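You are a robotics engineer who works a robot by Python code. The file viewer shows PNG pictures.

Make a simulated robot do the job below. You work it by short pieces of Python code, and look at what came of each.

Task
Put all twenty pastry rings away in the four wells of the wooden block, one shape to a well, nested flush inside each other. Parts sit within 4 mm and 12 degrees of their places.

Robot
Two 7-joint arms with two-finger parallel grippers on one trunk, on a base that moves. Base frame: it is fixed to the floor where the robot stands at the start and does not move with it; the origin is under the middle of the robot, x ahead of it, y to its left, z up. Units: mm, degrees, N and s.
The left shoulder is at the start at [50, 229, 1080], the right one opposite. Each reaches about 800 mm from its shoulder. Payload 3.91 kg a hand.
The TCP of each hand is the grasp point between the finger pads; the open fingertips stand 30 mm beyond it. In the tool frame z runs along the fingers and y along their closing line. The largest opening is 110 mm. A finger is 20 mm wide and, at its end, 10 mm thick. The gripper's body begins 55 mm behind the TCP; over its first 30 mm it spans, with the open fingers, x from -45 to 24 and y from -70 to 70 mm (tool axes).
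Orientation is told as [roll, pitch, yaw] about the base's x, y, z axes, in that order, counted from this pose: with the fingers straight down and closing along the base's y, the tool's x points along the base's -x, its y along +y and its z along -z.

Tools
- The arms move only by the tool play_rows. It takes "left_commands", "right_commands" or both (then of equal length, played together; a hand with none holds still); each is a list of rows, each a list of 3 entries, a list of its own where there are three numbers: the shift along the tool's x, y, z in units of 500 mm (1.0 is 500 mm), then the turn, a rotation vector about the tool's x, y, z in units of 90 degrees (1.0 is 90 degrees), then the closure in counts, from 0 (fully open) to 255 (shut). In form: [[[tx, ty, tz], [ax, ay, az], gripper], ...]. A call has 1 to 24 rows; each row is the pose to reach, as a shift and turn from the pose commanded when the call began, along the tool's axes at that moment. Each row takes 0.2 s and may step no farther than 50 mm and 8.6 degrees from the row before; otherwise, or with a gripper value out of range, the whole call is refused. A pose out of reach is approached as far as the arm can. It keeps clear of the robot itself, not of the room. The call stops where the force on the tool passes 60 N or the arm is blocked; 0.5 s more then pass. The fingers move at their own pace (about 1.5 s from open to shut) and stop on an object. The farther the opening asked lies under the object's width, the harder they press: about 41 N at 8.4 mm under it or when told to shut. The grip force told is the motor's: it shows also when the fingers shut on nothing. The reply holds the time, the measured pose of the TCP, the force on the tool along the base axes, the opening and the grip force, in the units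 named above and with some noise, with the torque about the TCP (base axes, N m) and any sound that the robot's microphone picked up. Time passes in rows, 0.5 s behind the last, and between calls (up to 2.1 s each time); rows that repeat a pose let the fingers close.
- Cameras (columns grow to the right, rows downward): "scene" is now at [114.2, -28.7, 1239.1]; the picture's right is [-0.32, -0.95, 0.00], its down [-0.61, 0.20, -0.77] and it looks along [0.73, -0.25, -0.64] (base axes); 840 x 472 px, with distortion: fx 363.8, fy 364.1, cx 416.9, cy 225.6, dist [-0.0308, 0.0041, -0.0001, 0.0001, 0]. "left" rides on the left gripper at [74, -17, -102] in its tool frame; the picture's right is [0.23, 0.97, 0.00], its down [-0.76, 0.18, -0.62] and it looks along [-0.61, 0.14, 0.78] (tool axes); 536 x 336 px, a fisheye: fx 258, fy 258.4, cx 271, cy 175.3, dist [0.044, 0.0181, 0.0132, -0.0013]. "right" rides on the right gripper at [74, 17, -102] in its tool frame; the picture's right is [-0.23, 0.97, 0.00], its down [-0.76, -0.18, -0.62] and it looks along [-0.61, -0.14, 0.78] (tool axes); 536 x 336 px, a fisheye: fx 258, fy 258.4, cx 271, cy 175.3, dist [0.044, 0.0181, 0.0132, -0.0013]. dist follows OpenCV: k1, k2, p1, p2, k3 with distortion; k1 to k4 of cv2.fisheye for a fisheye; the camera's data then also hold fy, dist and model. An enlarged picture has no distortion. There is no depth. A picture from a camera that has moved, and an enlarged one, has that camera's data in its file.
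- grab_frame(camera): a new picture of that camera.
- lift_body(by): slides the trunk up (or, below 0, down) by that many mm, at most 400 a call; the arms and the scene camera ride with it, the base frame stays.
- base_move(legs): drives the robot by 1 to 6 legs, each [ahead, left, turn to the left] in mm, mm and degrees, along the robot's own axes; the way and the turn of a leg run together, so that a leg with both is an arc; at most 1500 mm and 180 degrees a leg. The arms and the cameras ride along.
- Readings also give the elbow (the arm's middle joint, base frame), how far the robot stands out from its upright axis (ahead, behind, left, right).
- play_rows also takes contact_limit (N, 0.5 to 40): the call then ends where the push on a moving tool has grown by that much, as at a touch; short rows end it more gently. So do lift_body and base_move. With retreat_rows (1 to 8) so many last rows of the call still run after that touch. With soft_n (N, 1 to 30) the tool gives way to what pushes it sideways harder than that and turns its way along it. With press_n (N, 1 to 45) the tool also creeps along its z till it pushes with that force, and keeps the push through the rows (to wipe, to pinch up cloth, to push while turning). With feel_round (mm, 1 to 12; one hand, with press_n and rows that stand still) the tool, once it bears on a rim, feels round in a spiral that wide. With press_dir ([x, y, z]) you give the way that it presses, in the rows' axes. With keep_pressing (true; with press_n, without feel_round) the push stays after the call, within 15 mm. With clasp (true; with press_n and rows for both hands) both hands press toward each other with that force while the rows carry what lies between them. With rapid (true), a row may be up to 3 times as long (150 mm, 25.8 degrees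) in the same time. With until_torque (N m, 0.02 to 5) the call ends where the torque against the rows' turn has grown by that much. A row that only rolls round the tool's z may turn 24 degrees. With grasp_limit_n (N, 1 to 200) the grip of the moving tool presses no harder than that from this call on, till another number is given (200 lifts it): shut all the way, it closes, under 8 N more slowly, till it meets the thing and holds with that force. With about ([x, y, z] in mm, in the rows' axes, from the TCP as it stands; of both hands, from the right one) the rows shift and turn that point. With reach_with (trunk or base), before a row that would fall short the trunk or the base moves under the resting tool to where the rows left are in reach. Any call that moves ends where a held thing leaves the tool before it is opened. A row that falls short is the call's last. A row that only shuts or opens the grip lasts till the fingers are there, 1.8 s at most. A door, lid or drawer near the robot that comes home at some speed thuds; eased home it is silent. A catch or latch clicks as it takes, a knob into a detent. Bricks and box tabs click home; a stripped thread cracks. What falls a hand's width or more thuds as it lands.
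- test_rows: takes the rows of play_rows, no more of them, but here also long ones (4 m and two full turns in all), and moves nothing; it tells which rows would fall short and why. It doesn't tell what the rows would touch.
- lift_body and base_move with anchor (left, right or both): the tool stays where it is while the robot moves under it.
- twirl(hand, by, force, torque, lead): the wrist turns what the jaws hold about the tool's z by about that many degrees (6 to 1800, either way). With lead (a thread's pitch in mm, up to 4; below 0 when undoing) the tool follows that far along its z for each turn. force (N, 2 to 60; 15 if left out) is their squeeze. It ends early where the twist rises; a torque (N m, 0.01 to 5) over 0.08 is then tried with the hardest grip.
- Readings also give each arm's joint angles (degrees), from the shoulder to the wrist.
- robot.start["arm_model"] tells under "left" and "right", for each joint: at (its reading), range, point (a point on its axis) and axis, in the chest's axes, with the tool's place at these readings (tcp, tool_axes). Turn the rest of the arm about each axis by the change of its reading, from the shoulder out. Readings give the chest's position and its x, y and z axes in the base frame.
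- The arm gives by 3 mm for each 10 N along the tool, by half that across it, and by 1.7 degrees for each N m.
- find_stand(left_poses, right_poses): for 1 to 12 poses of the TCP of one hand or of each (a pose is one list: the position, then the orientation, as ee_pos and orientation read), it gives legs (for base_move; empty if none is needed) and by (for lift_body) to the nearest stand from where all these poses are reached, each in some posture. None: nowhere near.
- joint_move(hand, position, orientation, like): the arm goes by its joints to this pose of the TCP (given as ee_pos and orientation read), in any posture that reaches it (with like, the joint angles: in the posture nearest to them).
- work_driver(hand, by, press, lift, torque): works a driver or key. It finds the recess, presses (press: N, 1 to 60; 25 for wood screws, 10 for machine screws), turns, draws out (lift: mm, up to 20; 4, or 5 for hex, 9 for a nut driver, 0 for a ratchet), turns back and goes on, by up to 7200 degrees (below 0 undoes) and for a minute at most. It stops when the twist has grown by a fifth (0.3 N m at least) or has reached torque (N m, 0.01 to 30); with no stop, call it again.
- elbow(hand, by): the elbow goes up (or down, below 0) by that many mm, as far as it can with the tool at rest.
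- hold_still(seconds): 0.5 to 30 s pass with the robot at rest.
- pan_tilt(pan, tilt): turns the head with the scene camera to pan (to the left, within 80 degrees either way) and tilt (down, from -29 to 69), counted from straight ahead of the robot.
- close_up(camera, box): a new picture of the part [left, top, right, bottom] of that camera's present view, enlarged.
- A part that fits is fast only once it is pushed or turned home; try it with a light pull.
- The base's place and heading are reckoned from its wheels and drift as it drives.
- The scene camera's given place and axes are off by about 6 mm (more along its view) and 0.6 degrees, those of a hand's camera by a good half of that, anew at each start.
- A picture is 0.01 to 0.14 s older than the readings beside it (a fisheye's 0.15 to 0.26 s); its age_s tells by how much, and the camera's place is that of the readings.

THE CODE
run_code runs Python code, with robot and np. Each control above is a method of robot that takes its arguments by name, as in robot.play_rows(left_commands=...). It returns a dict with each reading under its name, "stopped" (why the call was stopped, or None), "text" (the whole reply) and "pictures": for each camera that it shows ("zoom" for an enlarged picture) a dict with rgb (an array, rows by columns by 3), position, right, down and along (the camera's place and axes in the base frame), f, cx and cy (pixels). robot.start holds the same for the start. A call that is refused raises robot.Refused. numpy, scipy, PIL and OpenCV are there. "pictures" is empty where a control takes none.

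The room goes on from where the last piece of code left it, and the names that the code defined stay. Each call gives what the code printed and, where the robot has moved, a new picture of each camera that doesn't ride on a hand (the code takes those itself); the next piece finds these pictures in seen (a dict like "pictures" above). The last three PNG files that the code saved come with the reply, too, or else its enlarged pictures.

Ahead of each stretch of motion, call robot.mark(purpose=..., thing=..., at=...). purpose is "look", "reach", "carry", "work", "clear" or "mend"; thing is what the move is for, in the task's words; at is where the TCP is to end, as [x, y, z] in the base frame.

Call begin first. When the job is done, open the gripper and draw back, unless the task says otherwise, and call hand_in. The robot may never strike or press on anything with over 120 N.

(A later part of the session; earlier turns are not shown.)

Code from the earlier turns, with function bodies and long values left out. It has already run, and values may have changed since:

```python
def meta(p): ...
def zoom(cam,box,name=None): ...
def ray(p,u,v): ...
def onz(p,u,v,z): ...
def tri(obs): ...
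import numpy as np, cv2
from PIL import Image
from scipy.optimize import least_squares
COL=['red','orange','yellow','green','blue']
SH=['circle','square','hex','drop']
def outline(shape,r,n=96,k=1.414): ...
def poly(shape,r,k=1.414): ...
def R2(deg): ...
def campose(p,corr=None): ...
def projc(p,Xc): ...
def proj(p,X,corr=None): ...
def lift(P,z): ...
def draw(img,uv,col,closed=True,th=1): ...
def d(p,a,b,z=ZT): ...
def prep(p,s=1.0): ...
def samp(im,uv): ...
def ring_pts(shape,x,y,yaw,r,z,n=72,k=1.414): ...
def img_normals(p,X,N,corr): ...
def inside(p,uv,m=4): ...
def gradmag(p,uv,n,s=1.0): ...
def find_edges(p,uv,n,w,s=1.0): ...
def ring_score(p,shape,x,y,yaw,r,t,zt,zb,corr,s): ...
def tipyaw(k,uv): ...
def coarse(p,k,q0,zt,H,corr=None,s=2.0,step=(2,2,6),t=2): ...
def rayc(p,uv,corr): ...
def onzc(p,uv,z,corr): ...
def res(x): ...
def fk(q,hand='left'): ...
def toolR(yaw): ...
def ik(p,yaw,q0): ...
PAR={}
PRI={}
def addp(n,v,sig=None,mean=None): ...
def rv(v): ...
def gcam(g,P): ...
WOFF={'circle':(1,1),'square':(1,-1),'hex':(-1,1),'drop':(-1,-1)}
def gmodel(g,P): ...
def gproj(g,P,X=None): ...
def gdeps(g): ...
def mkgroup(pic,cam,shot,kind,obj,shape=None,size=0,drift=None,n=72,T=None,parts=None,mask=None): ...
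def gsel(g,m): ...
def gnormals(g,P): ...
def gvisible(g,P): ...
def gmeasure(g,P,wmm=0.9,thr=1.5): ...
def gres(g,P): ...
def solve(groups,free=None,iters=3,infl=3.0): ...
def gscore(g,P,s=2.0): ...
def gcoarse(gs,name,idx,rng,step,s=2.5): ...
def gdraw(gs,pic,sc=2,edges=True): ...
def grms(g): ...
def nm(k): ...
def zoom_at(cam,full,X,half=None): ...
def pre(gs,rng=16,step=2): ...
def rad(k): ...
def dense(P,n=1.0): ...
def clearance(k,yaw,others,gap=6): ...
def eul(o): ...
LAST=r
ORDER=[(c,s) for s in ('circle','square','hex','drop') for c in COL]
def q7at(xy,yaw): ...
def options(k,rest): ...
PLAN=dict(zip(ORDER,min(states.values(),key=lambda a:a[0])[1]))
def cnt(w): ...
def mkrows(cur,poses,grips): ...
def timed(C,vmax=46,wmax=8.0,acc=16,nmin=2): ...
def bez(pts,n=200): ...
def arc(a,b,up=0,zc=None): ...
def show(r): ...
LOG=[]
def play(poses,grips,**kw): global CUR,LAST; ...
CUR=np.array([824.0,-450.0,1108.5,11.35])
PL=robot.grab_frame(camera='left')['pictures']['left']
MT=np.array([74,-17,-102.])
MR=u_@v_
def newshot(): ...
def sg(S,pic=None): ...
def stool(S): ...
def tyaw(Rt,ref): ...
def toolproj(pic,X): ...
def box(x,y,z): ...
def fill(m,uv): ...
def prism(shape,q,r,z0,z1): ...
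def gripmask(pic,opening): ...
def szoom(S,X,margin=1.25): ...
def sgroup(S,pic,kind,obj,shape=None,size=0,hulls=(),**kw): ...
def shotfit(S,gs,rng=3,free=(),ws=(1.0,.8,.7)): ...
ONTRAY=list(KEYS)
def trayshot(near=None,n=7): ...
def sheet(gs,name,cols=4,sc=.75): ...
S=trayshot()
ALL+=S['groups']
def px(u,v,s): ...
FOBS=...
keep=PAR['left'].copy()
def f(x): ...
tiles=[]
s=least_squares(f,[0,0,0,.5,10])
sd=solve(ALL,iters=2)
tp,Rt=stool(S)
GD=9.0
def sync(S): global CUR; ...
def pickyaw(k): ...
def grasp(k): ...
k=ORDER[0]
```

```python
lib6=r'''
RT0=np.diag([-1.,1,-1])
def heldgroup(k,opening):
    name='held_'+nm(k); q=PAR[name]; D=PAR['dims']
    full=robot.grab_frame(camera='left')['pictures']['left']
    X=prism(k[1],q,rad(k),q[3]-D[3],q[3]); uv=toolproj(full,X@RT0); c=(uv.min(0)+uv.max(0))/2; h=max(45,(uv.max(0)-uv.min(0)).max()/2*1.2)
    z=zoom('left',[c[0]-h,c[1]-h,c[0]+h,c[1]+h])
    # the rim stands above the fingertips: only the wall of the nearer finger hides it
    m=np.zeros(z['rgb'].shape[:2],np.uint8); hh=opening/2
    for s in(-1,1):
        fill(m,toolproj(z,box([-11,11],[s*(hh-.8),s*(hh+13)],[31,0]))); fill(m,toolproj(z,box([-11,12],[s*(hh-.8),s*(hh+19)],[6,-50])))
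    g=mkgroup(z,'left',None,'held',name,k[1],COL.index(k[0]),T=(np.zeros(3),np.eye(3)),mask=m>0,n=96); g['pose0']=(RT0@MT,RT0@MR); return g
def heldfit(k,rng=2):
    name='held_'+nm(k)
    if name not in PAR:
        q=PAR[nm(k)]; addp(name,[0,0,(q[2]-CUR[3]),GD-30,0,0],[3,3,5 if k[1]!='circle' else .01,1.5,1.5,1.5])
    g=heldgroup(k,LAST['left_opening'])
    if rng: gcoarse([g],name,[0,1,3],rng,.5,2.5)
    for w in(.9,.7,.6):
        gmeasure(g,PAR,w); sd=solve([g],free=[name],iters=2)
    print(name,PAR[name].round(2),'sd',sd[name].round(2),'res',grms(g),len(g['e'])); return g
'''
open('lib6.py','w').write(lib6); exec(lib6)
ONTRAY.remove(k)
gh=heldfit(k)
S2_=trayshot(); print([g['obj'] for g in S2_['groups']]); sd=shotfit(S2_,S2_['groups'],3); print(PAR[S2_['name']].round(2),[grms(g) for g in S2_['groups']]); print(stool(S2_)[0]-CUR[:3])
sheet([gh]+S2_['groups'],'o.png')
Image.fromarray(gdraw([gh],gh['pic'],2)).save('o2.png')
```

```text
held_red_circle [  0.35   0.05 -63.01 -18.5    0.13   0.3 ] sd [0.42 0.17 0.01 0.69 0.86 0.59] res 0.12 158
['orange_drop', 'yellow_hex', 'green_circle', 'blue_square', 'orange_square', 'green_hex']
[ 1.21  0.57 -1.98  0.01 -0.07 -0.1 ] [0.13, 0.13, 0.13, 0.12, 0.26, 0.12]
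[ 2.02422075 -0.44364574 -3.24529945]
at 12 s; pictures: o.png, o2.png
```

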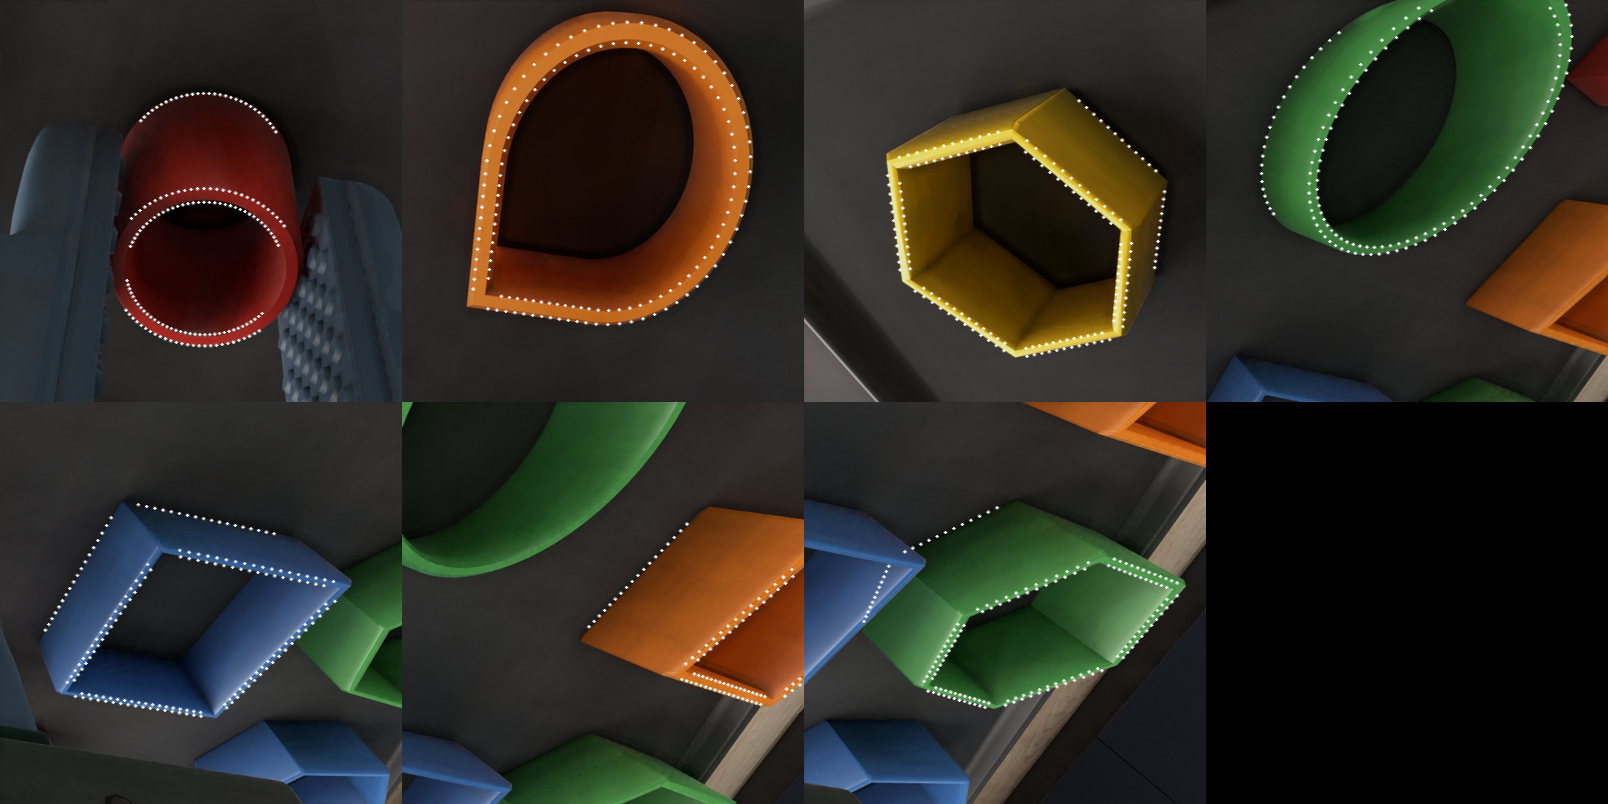

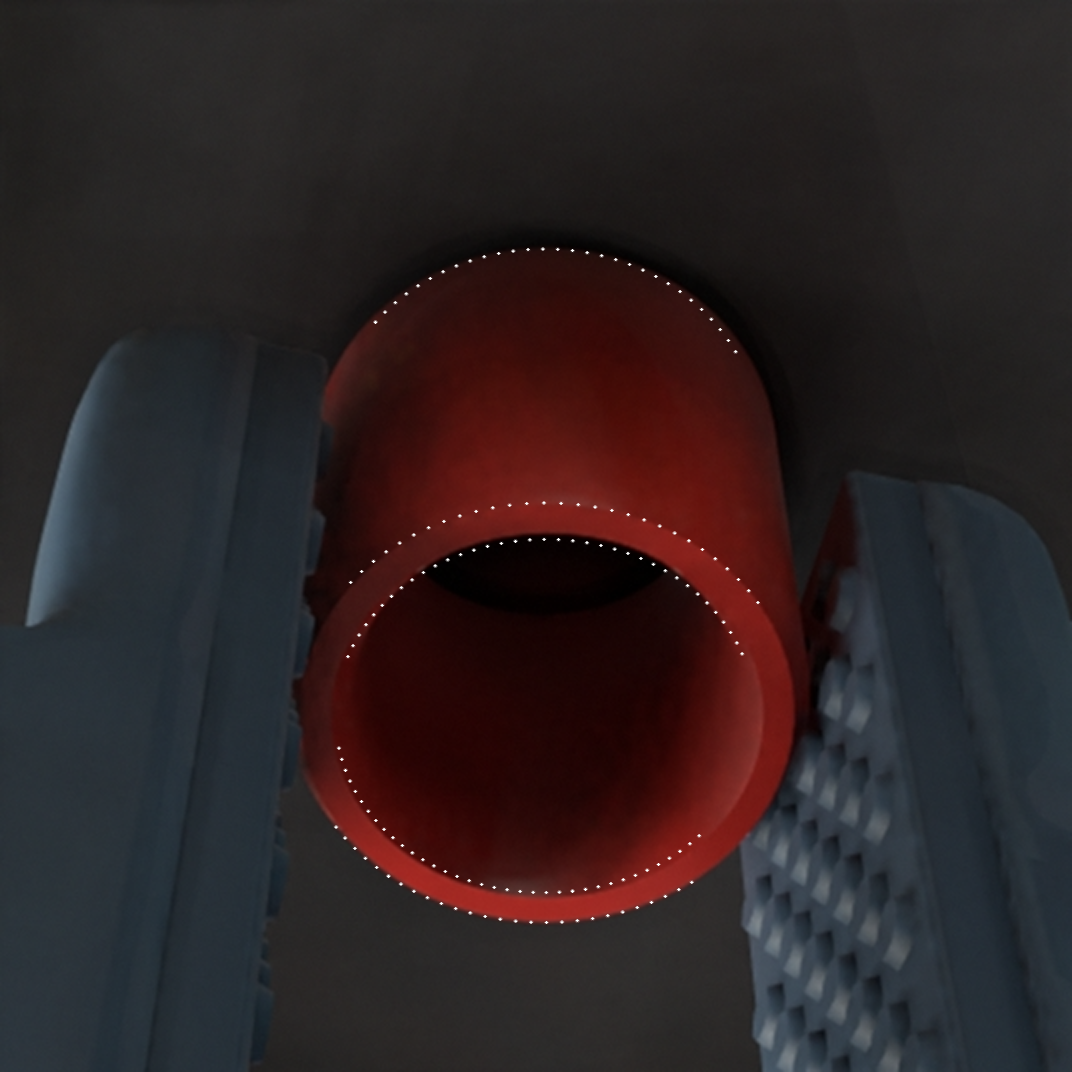

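```python
a=robot.grab_frame(camera='left'); print({k:v for k,v in a.items() if k!='pictures'}); print(meta(a['pictures']['left']))
print(meta(S['full'])); print(meta(PL))
d=np.abs(S['full']['rgb'].astype(float)-PL['rgb']).mean(); print('diff',d)
A=cv2.cvtColor(S['full']['rgb'],cv2.COLOR_RGB2GRAY).astype(np.float32);B=cv2.cvtColor(PL['rgb'],cv2.COLOR_RGB2GRAY).astype(np.float32)
for (x0,y0,x1,y1) in[(140,30,230,120),(245,0,330,60),(330,85,440,185)]: print(cv2.phaseCorrelate(A[y0:y1,x0:x1],B[y0:y1,x0:x1]))
for L in LOG:
    q=L['r']['left_joint angles']; p_,R_,_=fk(q); C=np.array(L['r']['chest axes']).T
    print('cmd',L['end'].round(1),'read',L['r']['left_ee_pos'],'fk',(C@p_+np.array(L['r']['chest position'])).round(1))
o,Rc=campose(a['pictures']['left']); print('from camera place',o-Rc@MR.T@MT)
o,Rc=campose(S['full']); print('from camera place',o-Rc@MR.T@MT)
```

```text
{'stopped': None, 'text': 'taken', 'taken': ''}
{'position': array([ 766. , -308.8,  907.7]), 'right': array([-0.9995,  0.0304, -0.0006]), 'down': array([0.0234, 0.7809, 0.6242]), 'along': array([ 0.0194,  0.6239, -0.7812]), 'f': 258.0, 'cx': 271.0, 'cy': 175.3, 'fy': 258.4, 'dist': array([ 0.044 ,  0.0181,  0.0132, -0.0013]), 'model': 'fisheye', 'age_s': 0.233}
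{'position': array([ 764.4, -309. ,  963.5]), 'right': array([-0.9996,  0.0309, -0.0012]), 'down': array([0.0235, 0.7816, 0.6233]), 'along': array([ 0.0202,  0.623 , -0.7819]), 'f': 258.0, 'cx': 271.0, 'cy': 175.3, 'fy': 258.4, 'dist': array([ 0.044 ,  0.0181,  0.0132, -0.0013]), 'model': 'fisheye', 'age_s': 0.23}
{'position': array([ 764.4, -309. ,  963.5]), 'right': array([-0.9996,  0.0309, -0.0012]), 'down': array([0.0235, 0.7816, 0.6233]), 'along': array([ 0.0202,  0.623 , -0.7819]), 'f': 258.0, 'cx': 271.0, 'cy': 175.3, 'fy': 258.4, 'dist': array([ 0.044 ,  0.0181,  0.0132, -0.0013]), 'model': 'fisheye', 'age_s': 0.23}
diff 1.2194847932954276
((-0.015874857368658013, -0.02464066382888319), 0.9507421707812651)
((-0.023225040588492618, -0.006880264092085753), 0.9752495970549406)
((-0.017587397674745375, -0.0436144543042829), 0.9962598792711894)
cmd [ 765.5 -233.4  862.    75. ] read [765.1, -233.3, 861.4] fk [ 766.8 -233.2  861.9]
cmd [ 768.  -231.2  807.4   75. ] read [769.1, -232.6, 805.2] fk [ 769.7 -232.8  806.9]
from camera place [ 768.65265488 -232.86147835  805.74263464]
from camera place [ 767.15095127 -233.18011337  861.45698428]
at 12 s; pictures: none, as the robot has not moved
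```

```python
PRI['h1'][1][:]=[3,3,3,.3,.3,.5]
ALL+=S2_['groups']; GH=[gh]
sd=solve(ALL,iters=3)
for g in S['groups']+S2_['groups']: gmeasure(g,PAR,.7)
sd=solve(ALL,iters=2)
for n_ in('left','h1','h2','dims','red_circle','w_circle'): print(n_,PAR[n_].round(2),sd[n_].round(2))
sync(S2_); gh=heldfit(k,0)
lib7=r'''
def settle(path):
    """ease into the last pose"""
    e=path[-1]; d=path[-2]-e; L=max(np.linalg.norm(d[:3]),1e-6)
    return list(path[:-1])+[e+d*min(.3,1.5/L),e,e]
PLACED={s:[] for s in SH}
def placepose(k,aim=None):
    """tool pose that sets the held ring on the floor of its well"""
    h=PAR['held_'+nm(k)]; w=PAR['w_'+k[1]] if aim is None else aim; D=PAR['dims']; y=PLAN[k][1]
    if k[1]!='circle':
        per={'square':90,'hex':60,'drop':360}[k[1]]; y0=w[2]-h[2]; y=y0+per*np.round((y-y0)/per)
    mid=h[[0,1,3]]+rv([h[4],h[5],0])@np.array([0,0,-D[3]*.75])
    return np.r_[w[:2]-R2(y)@mid[:2],D[5]-D[7]+D[3]-h[3],y]
def carry(k):
    goal=placepose(k); D=PAR['dims']
    robot.mark(purpose='carry',thing='%s %s pastry ring'%(k[0],NAME[k[1]]),at=[float(x) for x in goal[:3]])
    hov=goal+[0,0,D[3]+9,0]
    path=settle(timed(arc(CUR,hov,up=30,zc=hov[2]+50),acc=14))
    assert len(path)<=24
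    return play(path,[cnt(2*rad(k)-4)]*len(path))
NAME=dict(circle='round',square='square',hex='hexagonal',drop='teardrop')
def stackhull(s):
    D=PAR['dims']
    if not PLACED[s]: return []
    k=PLACED[s][-1]; return [prism(s,PAR['p_'+nm(k)],rad(k)+1,D[5]-D[7],D[5]-D[7]+D[3]+.5)]
def blockshot(k=None,target=None):
    S=newshot(); D=PAR['dims']; gs=[]; hh=[]
    def heldmask(pic):
        m=np.zeros(pic['rgb'].shape[:2],np.uint8)
        if k is not None:
            h=PAR['held_'+nm(k)]; fill(m,toolproj(pic,prism(k[1],h,rad(k)+1.2,h[3]-D[3]-1,h[3]+1)@RT0))
        return m>0
    stacks=[X for s in SH for X in stackhull(s)]
    for s in SH:
        X=prism(s,PAR['w_'+s],D[6]+4,D[5],D[5]+(12 if PLACED[s] else 0)); z=szoom(S,X,1.1)
        if z is None: continue
        new=[sgroup(S,z,'well','w_'+s,s,hulls=stacks,parts=[(0,0)],n=96),sgroup(S,z,'block','block',hulls=stacks,n=160)]
        for kk in (PLACED[s] if s==target else PLACED[s][-2:]): new.append(sgroup(S,z,'placed','p_'+nm(kk),s,COL.index(kk[0])))
        hm=heldmask(z)
        for g in new:
            g['mask']|=hm
            if gvisible(g,PAR).sum()>=10: gs.append(g)
    S['groups']=gs; return S
'''
open('lib7.py','w').write(lib7); exec(lib7)
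r=carry(k)
SB=blockshot(k,k[1]); sd=shotfit(SB,SB['groups'],4)
print(PAR[SB['name']].round(2),[(g['obj'],grms(g)) for g in SB['groups']]); print(stool(SB)[0]-CUR[:3])
gh=heldfit(k,0)
sheet(SB['groups']+[gh],'o.png',3,1)
Image.fromarray(gdraw(SB['groups'],SB['full'],2)).save('o2.png')
```

```text
left [-1.52 -2.35  6.01 -0.04 -0.13 -0.11] [0.39 0.57 0.76 0.05 0.12 0.14]
h1 [-1.19 -0.87  1.9   0.19 -0.01  0.04] [0.75 0.73 0.66 0.12 0.11 0.07]
h2 [ 0.22  0.04  0.02  0.02 -0.04 -0.06] [0.67 0.66 0.73 0.06 0.06 0.06]
dims [ 11.38   4.5    1.79  25.83 789.15 788.98  32.5   14.14] [0.04 0.02 0.02 0.11 1.26 1.27 0.12 0.21]
red_circle [ 766.92 -232.43   11.99] [0.83 0.94 0.01]
w_circle [ 780.64 -469.24   24.3 ] [0.84 0.91 0.01]
sync [ 0.92 -0.95 -1.23  0.03] lean [0.05 0.05]
held_red_circle [ -0.15  -0.09 -63.01 -18.09   0.05   0.32] sd [0.43 0.17 0.01 0.7  0.87 0.6 ] res 0.15 158
t 14.6 stop None pos [779.7, -467.8, 855.6] [0.1, 0.1, 120.1] F [-0.4, 0.2, 0.4] open 23.5 20.1 q [95.8, 11.2, -103.4, 91.2, -84.3, 77.7, 7.5] elb [651.7, -207.5, 1108.5] chest [353.1, -539.7, 1081.8]
  !! ["left joints allow a turn about the tool's z of: [180.0, -190.0]"]
[-0.51  0.31  0.74  0.01  0.04  0.  ] [('w_circle', 0.05), ('w_hex', 0.12), ('block', 0.07), ('w_drop', 0.08), ('block', 0.05)]
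[-0.76174382  1.370276    2.04115909]
held_red_circle [ -0.05  -0.13 -63.01 -18.33   0.12   0.3 ] sd [0.43 0.17 0.01 0.71 0.85 0.6 ] res 0.14 159
at 15 s; pictures: scene, o.png, o2.png
```

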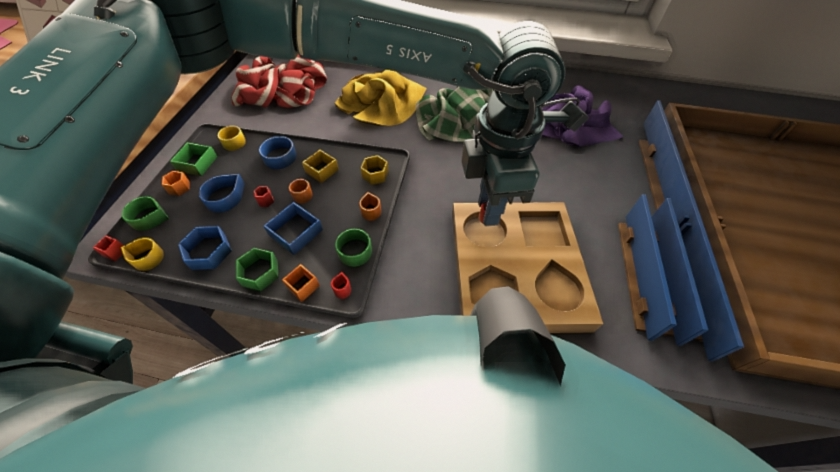

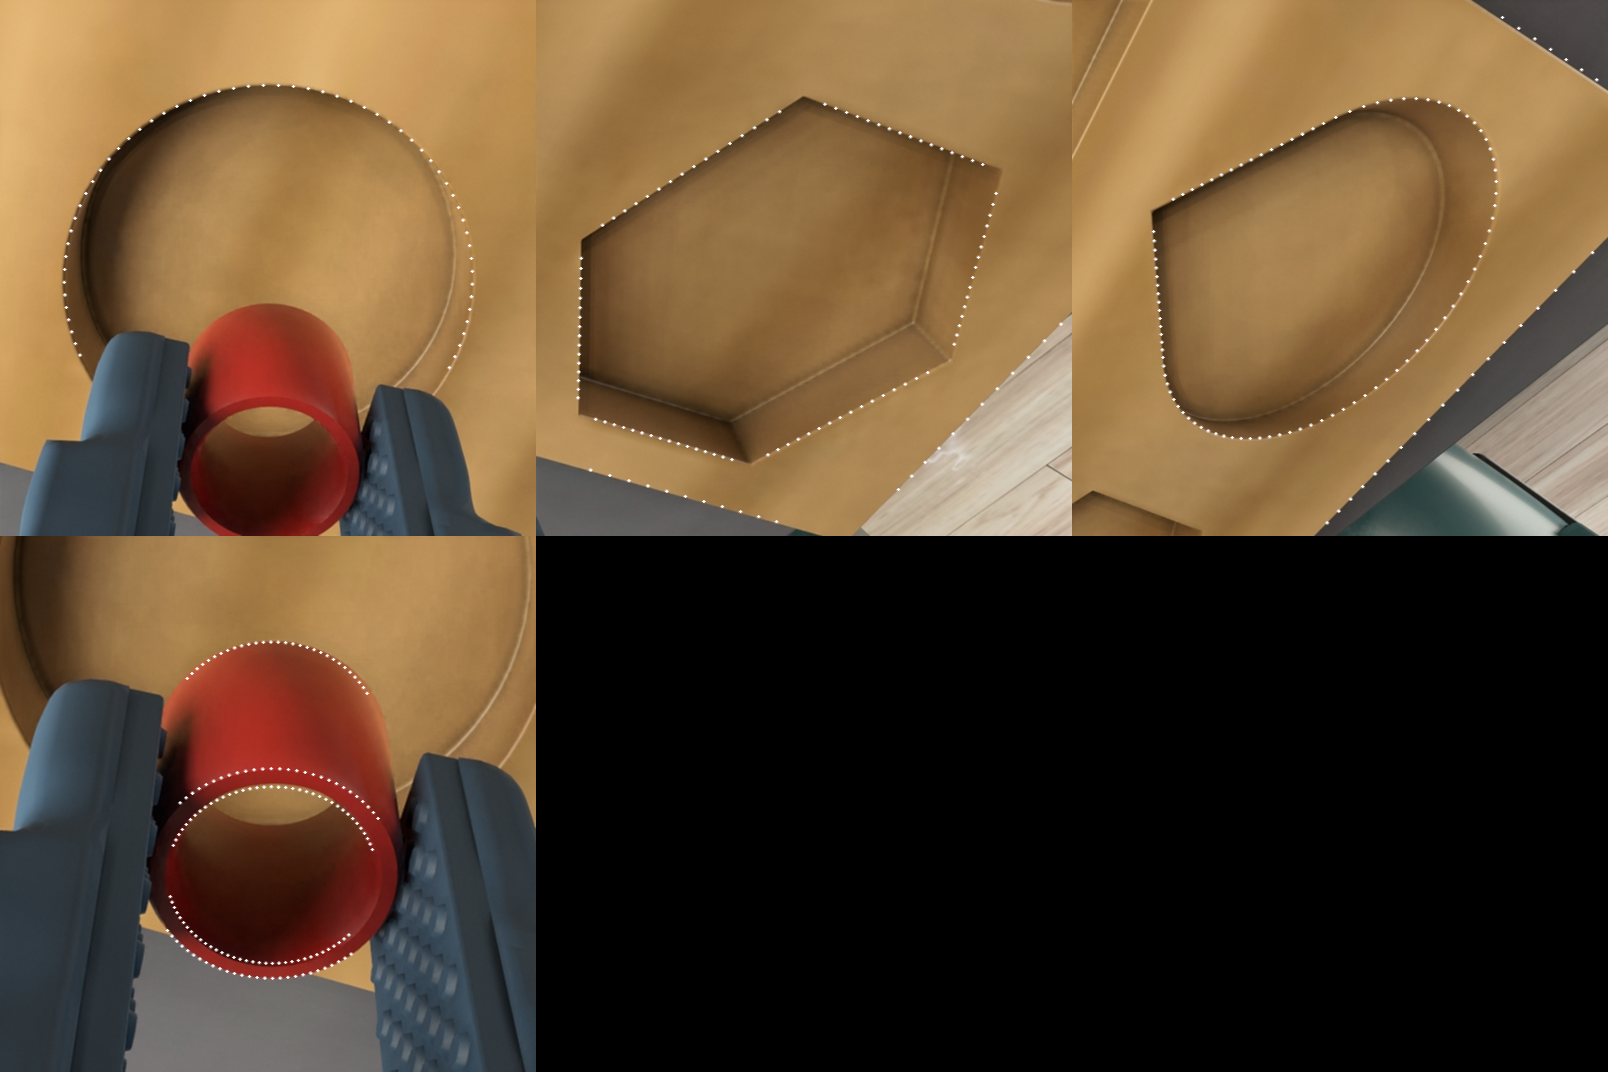

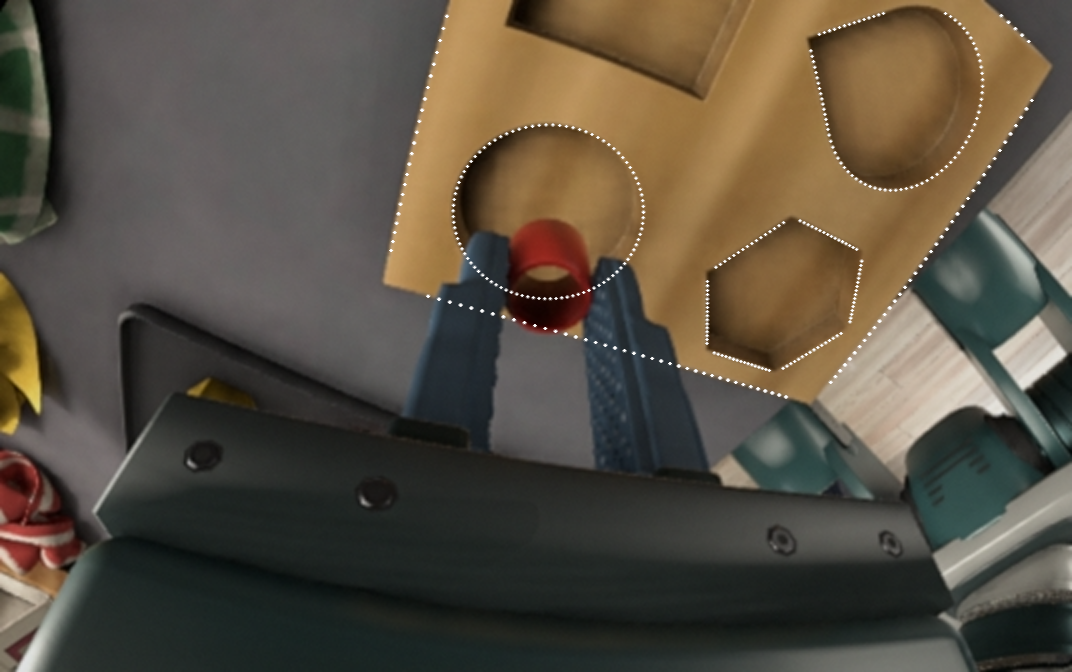

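```python
src=open('lib5.py').read().replace("if not(-10<c[0]<546 and -10<c[1]<215): return None","if not(-10<c[0]<546 and -10<c[1]<215) and not((uv[:,1]>25)&(uv[:,1]<200)&(uv[:,0]>20)&(uv[:,0]<516)).any(): return None").replace("uv=gproj(sg(S),PAR,X); c=(uv.min(0)+uv.max(0))/2; h=max(45,(uv.max(0)-uv.min(0)).max()/2*margin); h=min(h,166)","uv=gproj(sg(S),PAR,X); uc=np.clip(uv,0,[536,336]); c=(uc.min(0)+uc.max(0))/2; h=max(45,(uc.max(0)-uc.min(0)).max()/2*margin); h=min(h,166)").replace("if not(-10<c[0]<546 and -10<c[1]<215) and not(","if not(")
open('lib5.py','w').write(src); exec(src[src.index('def szoom'):src.index('def sgroup')])
gx=[g for g in SB['groups'] if g['obj']=='w_hex'][0]; pic=gx['pic']; o,Rc=gcam(gx,PAR)
def wray(uv): return Rc@np.array([(uv[0]-pic['cx'])/pic['f'],(uv[1]-pic['cy'])/pic['f'],1])
for top,bot in(((414,358),(378,322)),((212,462),(196,422)),((465,169),(415,153))):
    d=wray(top); A=o+d*(PAR['dims'][5]-o[2])/d[2]; e=wray(bot); t=(A-o)[:2]@e[:2]/(e[:2]@e[:2]); print((o+t*e-A).round(2))
SB=blockshot(k,k[1]); sd=shotfit(SB,SB['groups'],3)
ALL+=SB['groups']
# the floor edges in the far views were drawn off by shadows: leave them out
for g in ALL:
    if g['kind']=='well' and g['bot0'].any():
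        m=g['bot0']==0
        for kk in('U0','N0','inn0','bot0'): g[kk]=g[kk][m]
        gmeasure(g,PAR,.9)
sd=solve(ALL,iters=3)
for g in SB['groups']: gmeasure(g,PAR,.7)
sd=solve(ALL,iters=2)
for n_ in('left','h2',SB['name'],'dims','bsize','block','w_circle','w_square','w_hex','w_drop'): print(n_,PAR[n_].round(2),sd[n_].round(2))
print([(g['obj'],grms(g)) for g in SB['groups']])
b=PAR['block']
for s_ in SH: print(s_,(R2(-b[2])@(PAR['w_'+s_][:2]-b[:2])).round(2))
sheet(SB['groups'],'o.png',4,.75)
```

```text
[ -0.01   0.54 -12.04]
[ -0.19  -1.07 -11.38]
[ -0.45   2.71 -10.49]
left [-1.56 -2.27  6.12 -0.05 -0.1  -0.12] [0.36 0.54 0.71 0.05 0.1  0.13]
h2 [ 0.37  0.02 -0.29  0.01 -0.05 -0.06] [0.59 0.6  0.57 0.06 0.06 0.05]
h4 [-0.19  0.08  0.34 -0.    0.03  0.01] [0.65 0.63 0.53 0.07 0.07 0.06]
dims [ 11.39   4.5    1.79  25.86 788.68 788.49  32.53  12.  ] [ 0.04  0.01  0.02  0.1   1.06  1.06  0.1  10.  ]
bsize [100.12  88.05] [0.31 0.29]
block [ 753.26 -530.06   24.34] [0.7  0.77 0.2 ]
w_circle [ 780.91 -469.29   24.3 ] [0.61 0.68 0.01]
w_square [ 817.14 -549.44   24.29] [0.7  0.76 0.28]
w_hex [ 689.55 -510.61   -5.78] [0.72 0.77 0.51]
w_drop [ 726.02 -590.77   24.38] [0.78 0.85 0.43]
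[('w_circle', 0.08), ('w_square', 0.03), ('w_hex', 0.08), ('block', 0.03), ('w_drop', 0.05), ('block', 0.06)]
circle [50.24 43.98]
square [ 50.22 -43.98]
hex [-50.03  43.98]
drop [-49.84 -44.09]
at 15 s; pictures: o.png
```

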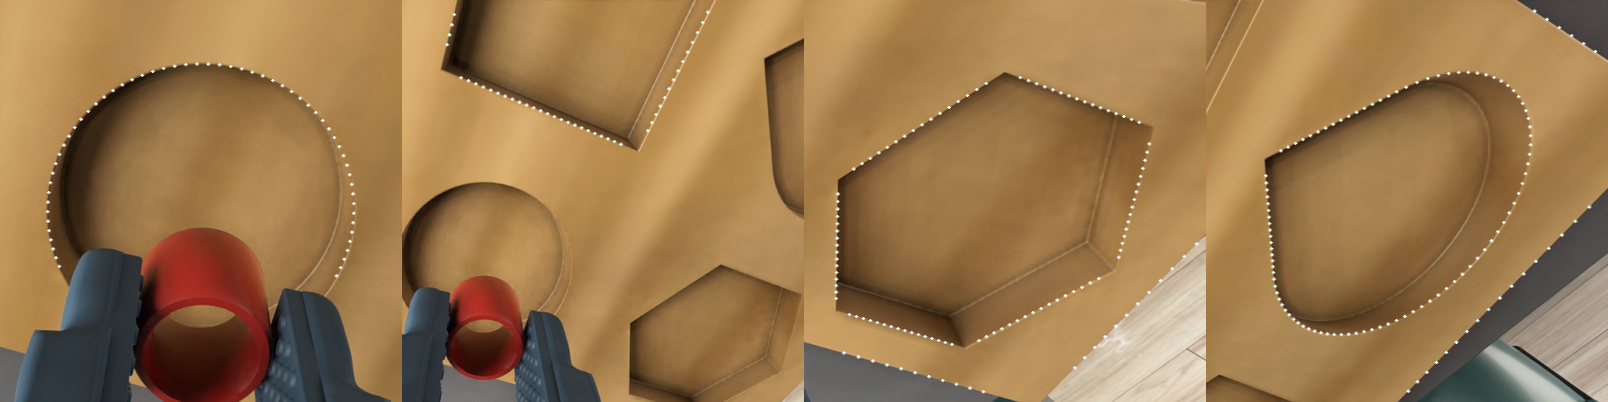

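```python
PRI['dims'][1][7]=.05
PRI['dims'][0][:4]=[11.45,4.5,1.8,26]; PRI['dims'][0][6]=32.5; PRI['dims'][1][6]=.03; PRI['bsize'][0][:]=[100,88]; PRI['bsize'][1][:]=.03
sd=solve(ALL,iters=2)
def regular():
    b=PAR['block']; c=np.mean([PAR['w_'+s][:2] for s in SH],0); b[:2]=(b[:2]+c)/2
    for s in SH:
        w=PAR['w_'+s]; w[:2]=b[:2]+R2(b[2])@(np.array(WOFF[s])*[50,44]); w[2]=b[2]-(30 if s=='hex' else 0)
regular(); shotfit(SB,SB['groups'],0); print(PAR['dims'].round(2),PAR['block'].round(2))
sync(SB); gh=heldfit(k,0)
goal=placepose(k); print(goal.round(2),CUR.round(2))
zs=list(np.linspace(CUR[2],goal[2]+3,8)[1:])+list(goal[2]+np.array([2,1.2,.5,-.2,-.9,-1.6,-2.3]))
path=[np.r_[CUR[:2]+(goal[:2]-CUR[:2])*min(1,(i+1)/2),z,goal[3]] for i,z in enumerate(zs)]
c0=CUR.copy()
r=play(path,[cnt(2*rad(k)-4)]*len(path),contact_limit=2.5); print(r['text'][-400:])
CUR[:3]=r['left_ee_pos']
SB2=blockshot(k,k[1]); sd=shotfit(SB2,SB2['groups'],3); print([(g['obj'],grms(g)) for g in SB2['groups']]); tp,Rt=stool(SB2); print('tool-goal',(tp-goal[:3]).round(2))
gh=heldfit(k,0)
sheet(SB2['groups']+[gh],'o.png',3,1)
```

```text
[ 11.38   4.5    1.79  25.84 788.86 788.67  32.5   12.  ] [ 753.36 -529.95   24.34]
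sync [-0.55  1.18  1.62  0.14] lean [-0.17 -0.12]
held_red_circle [  0.08  -0.09 -63.01 -18.31   0.25   0.33] sd [0.43 0.17 0.01 0.71 0.86 0.59] res 0.14 160
[ 780.76 -469.23  820.82  120.  ] [ 779.89 -467.87  855.21  120.14]
t 17.8 stop stopped in row 13 (left hand): the force on the tool changed by as much as was asked; the commanded pose now lies on the row's line, as far along as the tool got pos [781.3, -469.5, 820.5] [0.2, 0.1, 120.1] F [-0.6, -0.7, 0.8] open 23.5 20.5 q [92.3, 10.0, -105.6, 89.5, -87.3, 74.8, 7.5] elb [650.3, -210.0, 1089.2] chest [353.1, -539.7, 1081.8]
  !! ["left joints allow a turn about the tool's z of: [180.0, -160.0]", "stopped in row 13 (left hand): the force on the tool changed by as much as was asked; the commanded pose now lies on the row's line, as far along as the tool got"]
.0, 202.0]
robot x, y, heading: [349.9, -540.5, 11.3]
stands out: [498.0, 295.0, 325.0, 562.0]
chest position: [353.1, -539.7, 1081.8]
chest axes: [[0.9804, 0.197, 0.0], [-0.197, 0.9804, 0.0], [0.0, 0.0, 1.0]]
head pan, tilt: [12.1, 54.0]
stopped in row 13 (left hand): the force on the tool changed by as much as was asked; the commanded pose now lies on the row's line, as far along as the tool got
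[('w_circle', 0.11), ('w_square', 0.06), ('block', 0.05), ('w_hex', 0.11), ('block', 0.13), ('w_drop', 0.05), ('block', 0.13)]
tool-goal [ 0.14 -0.73 -0.74]
held_red_circle [  0.1   -0.1  -63.01 -18.36   0.24   0.27] sd [0.44 0.17 0.01 0.71 0.87 0.6 ] res 0.14 159
at 18 s; pictures: scene, o.png
```

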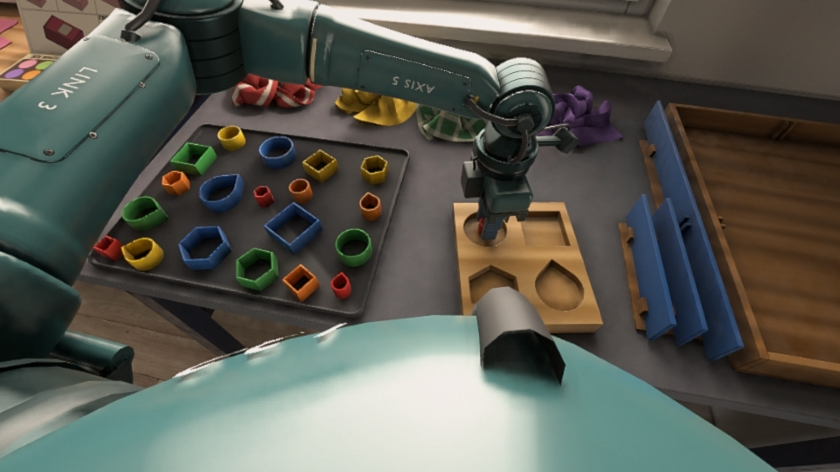

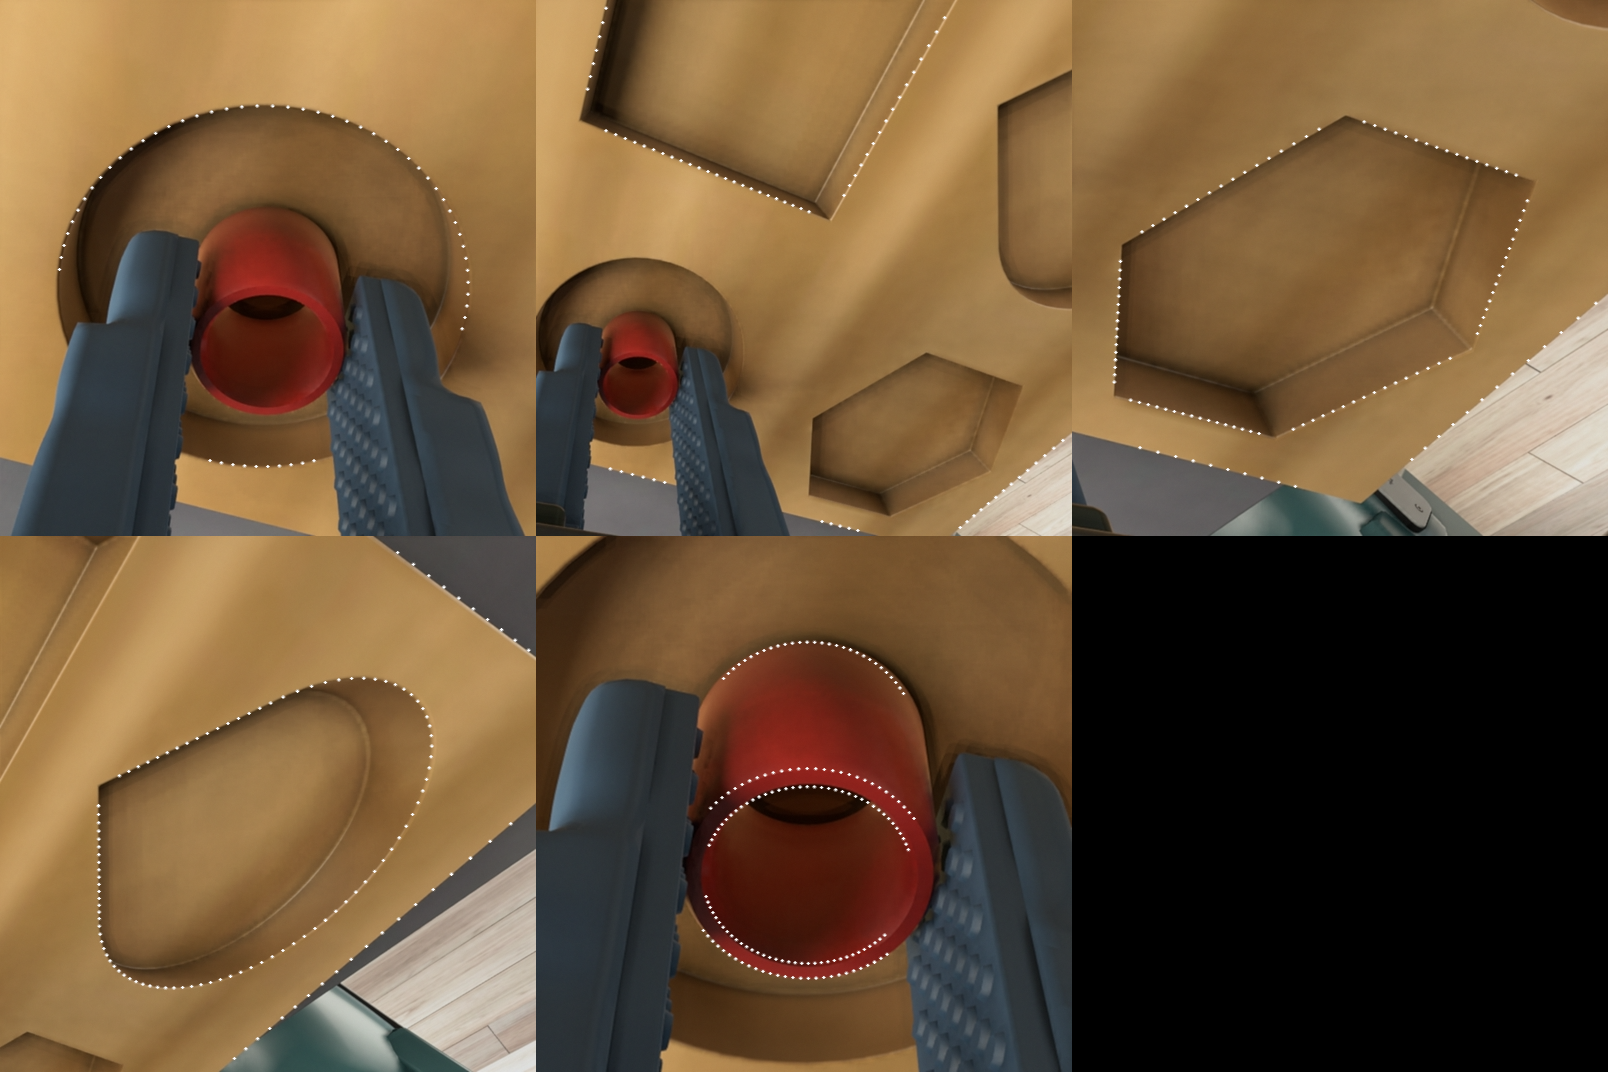

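```python
GD=10.0
lib8=r'''
def lagged(cur,path,tau=.2):
    P=np.vstack([cur,path,[path[-1]]*4]); t=np.arange(len(P))*.2; tt=np.arange(0,t[-1],.01)
    U=np.stack([np.interp(tt,t,P[:,j]) for j in range(4)],1); x=U[0].copy(); out=[]
    for u in U: x=x+(u-x)*.01/tau; out.append(x)
    return np.array(out)
def release(k,S):
    """note where the ring stands, open, and rise clear of it"""
    global CUR
    sync(S); h=PAR['held_'+nm(k)]
    addp('p_'+nm(k),np.r_[CUR[:2]+R2(CUR[3])@h[:2],CUR[3]+h[2]],[1,1,2 if k[1]!='circle' else .01]); PLACED[k[1]].append(k)
    up=CUR+[0,0,26,0]
    robot.mark(purpose='clear',thing='%s %s pastry ring'%(k[0],NAME[k[1]]),at=[float(x) for x in up[:3]])
    o=cnt(2*rad(k)+10)
    return play([CUR.copy(),CUR+[0,0,7,0],CUR+[0,0,18,0],up],[o]*4)
def reachpath(k):
    q=PAR[nm(k)]; goal=np.array([q[0],q[1],PAR['dims'][4]-GD+30,pickyaw(k)]); top=goal+[0,0,42,0]
    C=np.vstack([arc(CUR,top,0,zc=top[2]+45),np.linspace(top,goal,30)[1:]])
    for vm,ac in((46,11),(48,13),(49,16)):
        path=timed(C,vmax=vm,wmax=8.3,acc=ac)
        if len(path)<=22: break
    L=lagged(CUR,path); m=L[:,2]<goal[2]+GD+2; m[:len(m)//2]=False
    return path,goal,np.linalg.norm(L[m,:2]-goal[:2],axis=1).max(),np.abs(L[m,3]-goal[3]).max()
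def fetch(k):
    path,goal,e,ey=reachpath(k); w=2*rad(k); cl=clearance(k,goal[3],ONTRAY)
    print(k,'rows',len(path),'lag at rim %.1f mm %.1f deg'%(e,ey),'room %.0f'%cl); assert e<2.5 and cl>6 and len(path)<=22
    robot.mark(purpose='reach',thing='%s %s pastry ring'%(k[0],NAME[k[1]]),at=[float(x) for x in goal[:3]])
    r=play(list(path)+[goal,goal],[cnt(w+13)]*(len(path)+1)+[cnt(w-4)])
    assert r['stopped'] is None and abs(r['left_opening']-w)<2.5 and r['left_finger_force']>8
    ONTRAY.remove(k); g=heldfit(k); return g
def show(r):
    print('t',r['time_s'],'pos',r['left_ee_pos'],r['left_orientation'],'F',r['left_wrist_force'],'open',r['left_opening'],r['left_finger_force'],'q',np.round(r['left_joint angles']).astype(int).tolist(),'elbow z',r['left_elbow'][2],'chest z',r['chest position'][2])
    extra=[l for l in r['text'].split('\n') if not any(l.startswith(x) for x in('time_s','left_','right_','trunk','robot x','stands','chest','head','left joints allow'))]
    if extra: print('  !!',extra)
'''
open('lib8.py','w').write(lib8); exec(lib8)
ALL+=SB2['groups']
release(k,SB2)
k=ORDER[1]; gh=fetch(k)
ST_=trayshot(); shotfit(ST_,ST_['groups'],3); print([(g['obj'],grms(g)) for g in ST_['groups']]); print((stool(ST_)[0]-CUR[:3]).round(2))
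sheet([gh]+ST_['groups'],'o.png')
```

```text
sync [-0.4  -0.45 -0.42  0.02] lean [-0.17 -0.08]
t 19.2 pos [780.4, -469.3, 847.0] [0.2, 0.1, 120.1] F [-0.9, 0.7, 0.2] open 32.5 0.1 q [95, 11, -104, 91, -85, 77, 8] elbow z 1101.5 chest z 1081.8
('orange', 'circle') rows 12 lag at rim 2.3 mm 0.3 deg room 18
t 22.7 pos [740.1, -163.8, 809.4] [0.0, 0.3, 164.9] F [-0.2, -0.3, 0.7] open 32.5 19.7 q [95, 57, -111, 102, -91, 72, 18] elbow z 1087.2 chest z 1081.7
held_orange_circle [  -0.5    -0.15 -161.52  -20.14   -0.09    0.23] sd [0.32 0.14 0.01 0.55 0.75 0.53] res 0.13 179
[('yellow_square', 0.1), ('blue_circle', 0.11), ('orange_drop', 0.11)]
[-0.25  1.45  0.46]
at 23 s; pictures: scene, o.png
```

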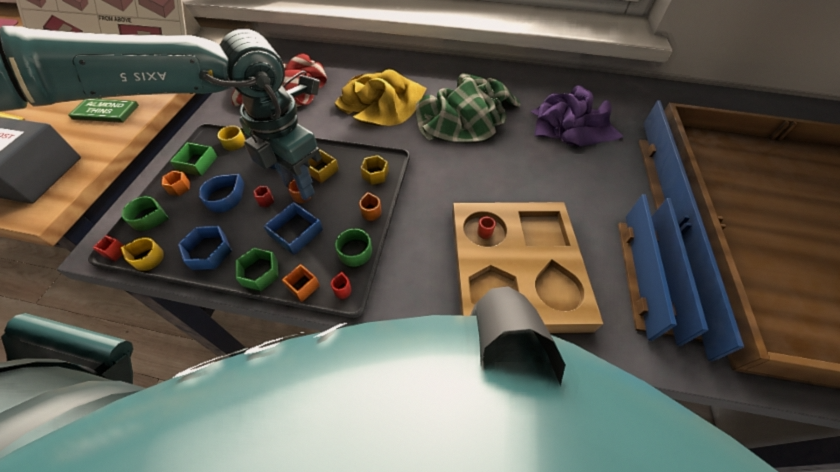

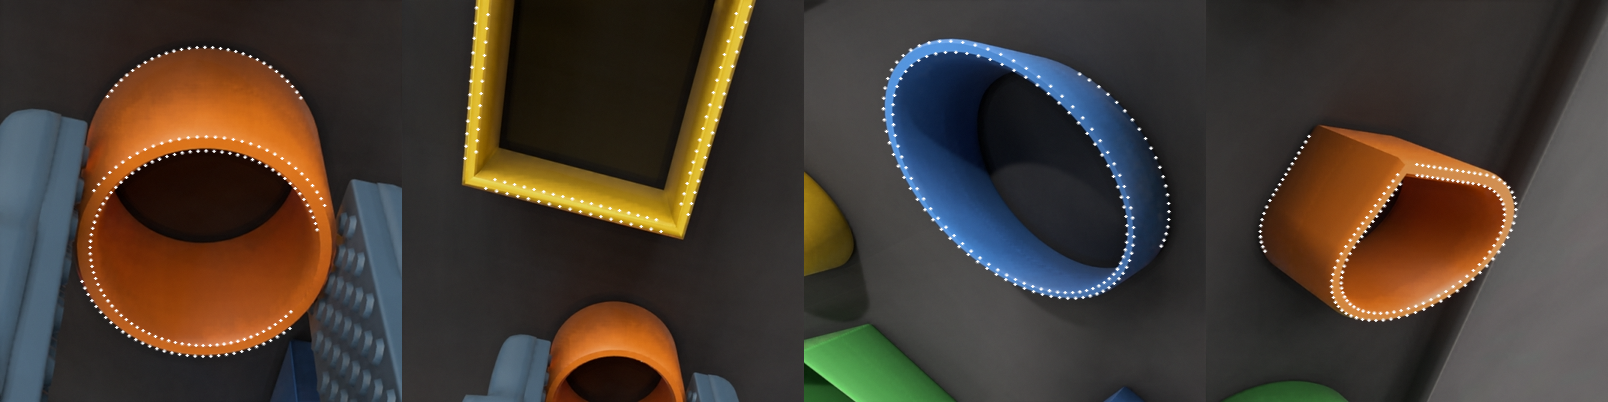

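```python
ALL+=ST_['groups']; GH.append(gh)
lib9=r'''
def offs(k):
    q=PAR['p_'+nm(k)]; w=PAR['w_'+k[1]]; per={'circle':1e-6,'square':90,'hex':60,'drop':360}[k[1]]
    return np.r_[q[:2]-w[:2],(q[2]-w[2]+per/2)%per-per/2]
def look(k,rng=3):
    gh=heldfit(k,0); S=blockshot(k,k[1]); gs=S['groups']
    free=['p_'+nm(j) for j in PLACED[k[1]]]
    sd=shotfit(S,gs,rng,free)
    print(' fit',[(g['obj'],grms(g)) for g in gs],'sd',sd[S['name']].round(2))
    print(' stack',[(j[0],offs(j).round(1).tolist()) for j in PLACED[k[1]]])
    S['held']=gh; S['sd']=sd[S['name']]; return S
def aimfor(k):
    w=PAR['w_'+k[1]].copy()
    if PLACED[k[1]]: w+=0.4*offs(PLACED[k[1]][-1])*[1,1,.5]
    return w
def lower(k,S):
    global CUR
    sync(S); goal=placepose(k,aimfor(k)); c0=CUR.copy(); dz=c0[2]-goal[2]
    ds=[dz-2.5,dz-5.5]+list(np.linspace(dz-5.5,2.2,7)[1:])+[.6,-.3,-1.0,-1.6]
    fr=[.7,1]+[1]*(len(ds)-2)
    path=[np.r_[c0[:2]+(goal[:2]-c0[:2])*f,goal[2]+d,c0[3]+(goal[3]-c0[3])*f] for d,f in zip(ds,fr)]
    print(' correct',(goal-c0).round(1))
    r=play(path,[cnt(2*rad(k)-4)]*len(path),contact_limit=2.5)
    CUR[2]=r['left_ee_pos'][2]
    S2=look(k); tp,Rt=stool(S2); h=PAR['held_'+nm(k)]; y=tyaw(Rt,CUR[3]); D=PAR['dims']; w=PAR['w_'+k[1]]
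    per={'circle':1e-6,'square':90,'hex':60,'drop':360}[k[1]]
    S2['err']=np.r_[tp[:2]+R2(y)@h[:2]-w[:2],tp[2]+h[3]-(D[5]-D[7]+D[3]),(y+h[2]-w[2]+per/2)%per-per/2]; S2['touch']=r['stopped'] is not None
    print(' ring from its place (x,y,z,turn)',S2['err'].round(2),'touch',S2['touch']); return S2
'''
open('lib9.py','w').write(lib9); exec(lib9)
r=carry(k); SB=look(k); print((stool(SB)[0]-CUR[:3]).round(2))
sheet(SB['groups']+[SB['held']],'o.png',3,1)
```

```text
t 25.5 pos [779.0, -469.5, 856.5] [0.1, -0.2, 164.9] F [-0.7, 0.1, -0.9] open 32.5 20.2 q [97, 11, -104, 91, -83, 77, 52] elbow z 1113.4 chest z 1080.5
held_orange_circle [  -0.57   -0.11 -161.52  -20.19   -0.26    0.04] sd [0.32 0.14 0.01 0.55 0.75 0.54] res 0.15 180
 fit [('w_circle', 0.06), ('w_square', 0.06), ('block', 0.07), ('w_hex', 0.2), ('w_drop', 0.05), ('block', 0.04)] sd [0.21 0.22 0.25 0.07 0.06 0.05]
 stack [('red', [0.2, -0.6, -0.0])]
[-0.37  0.27 -0.62]
at 26 s; pictures: scene, o.png
```

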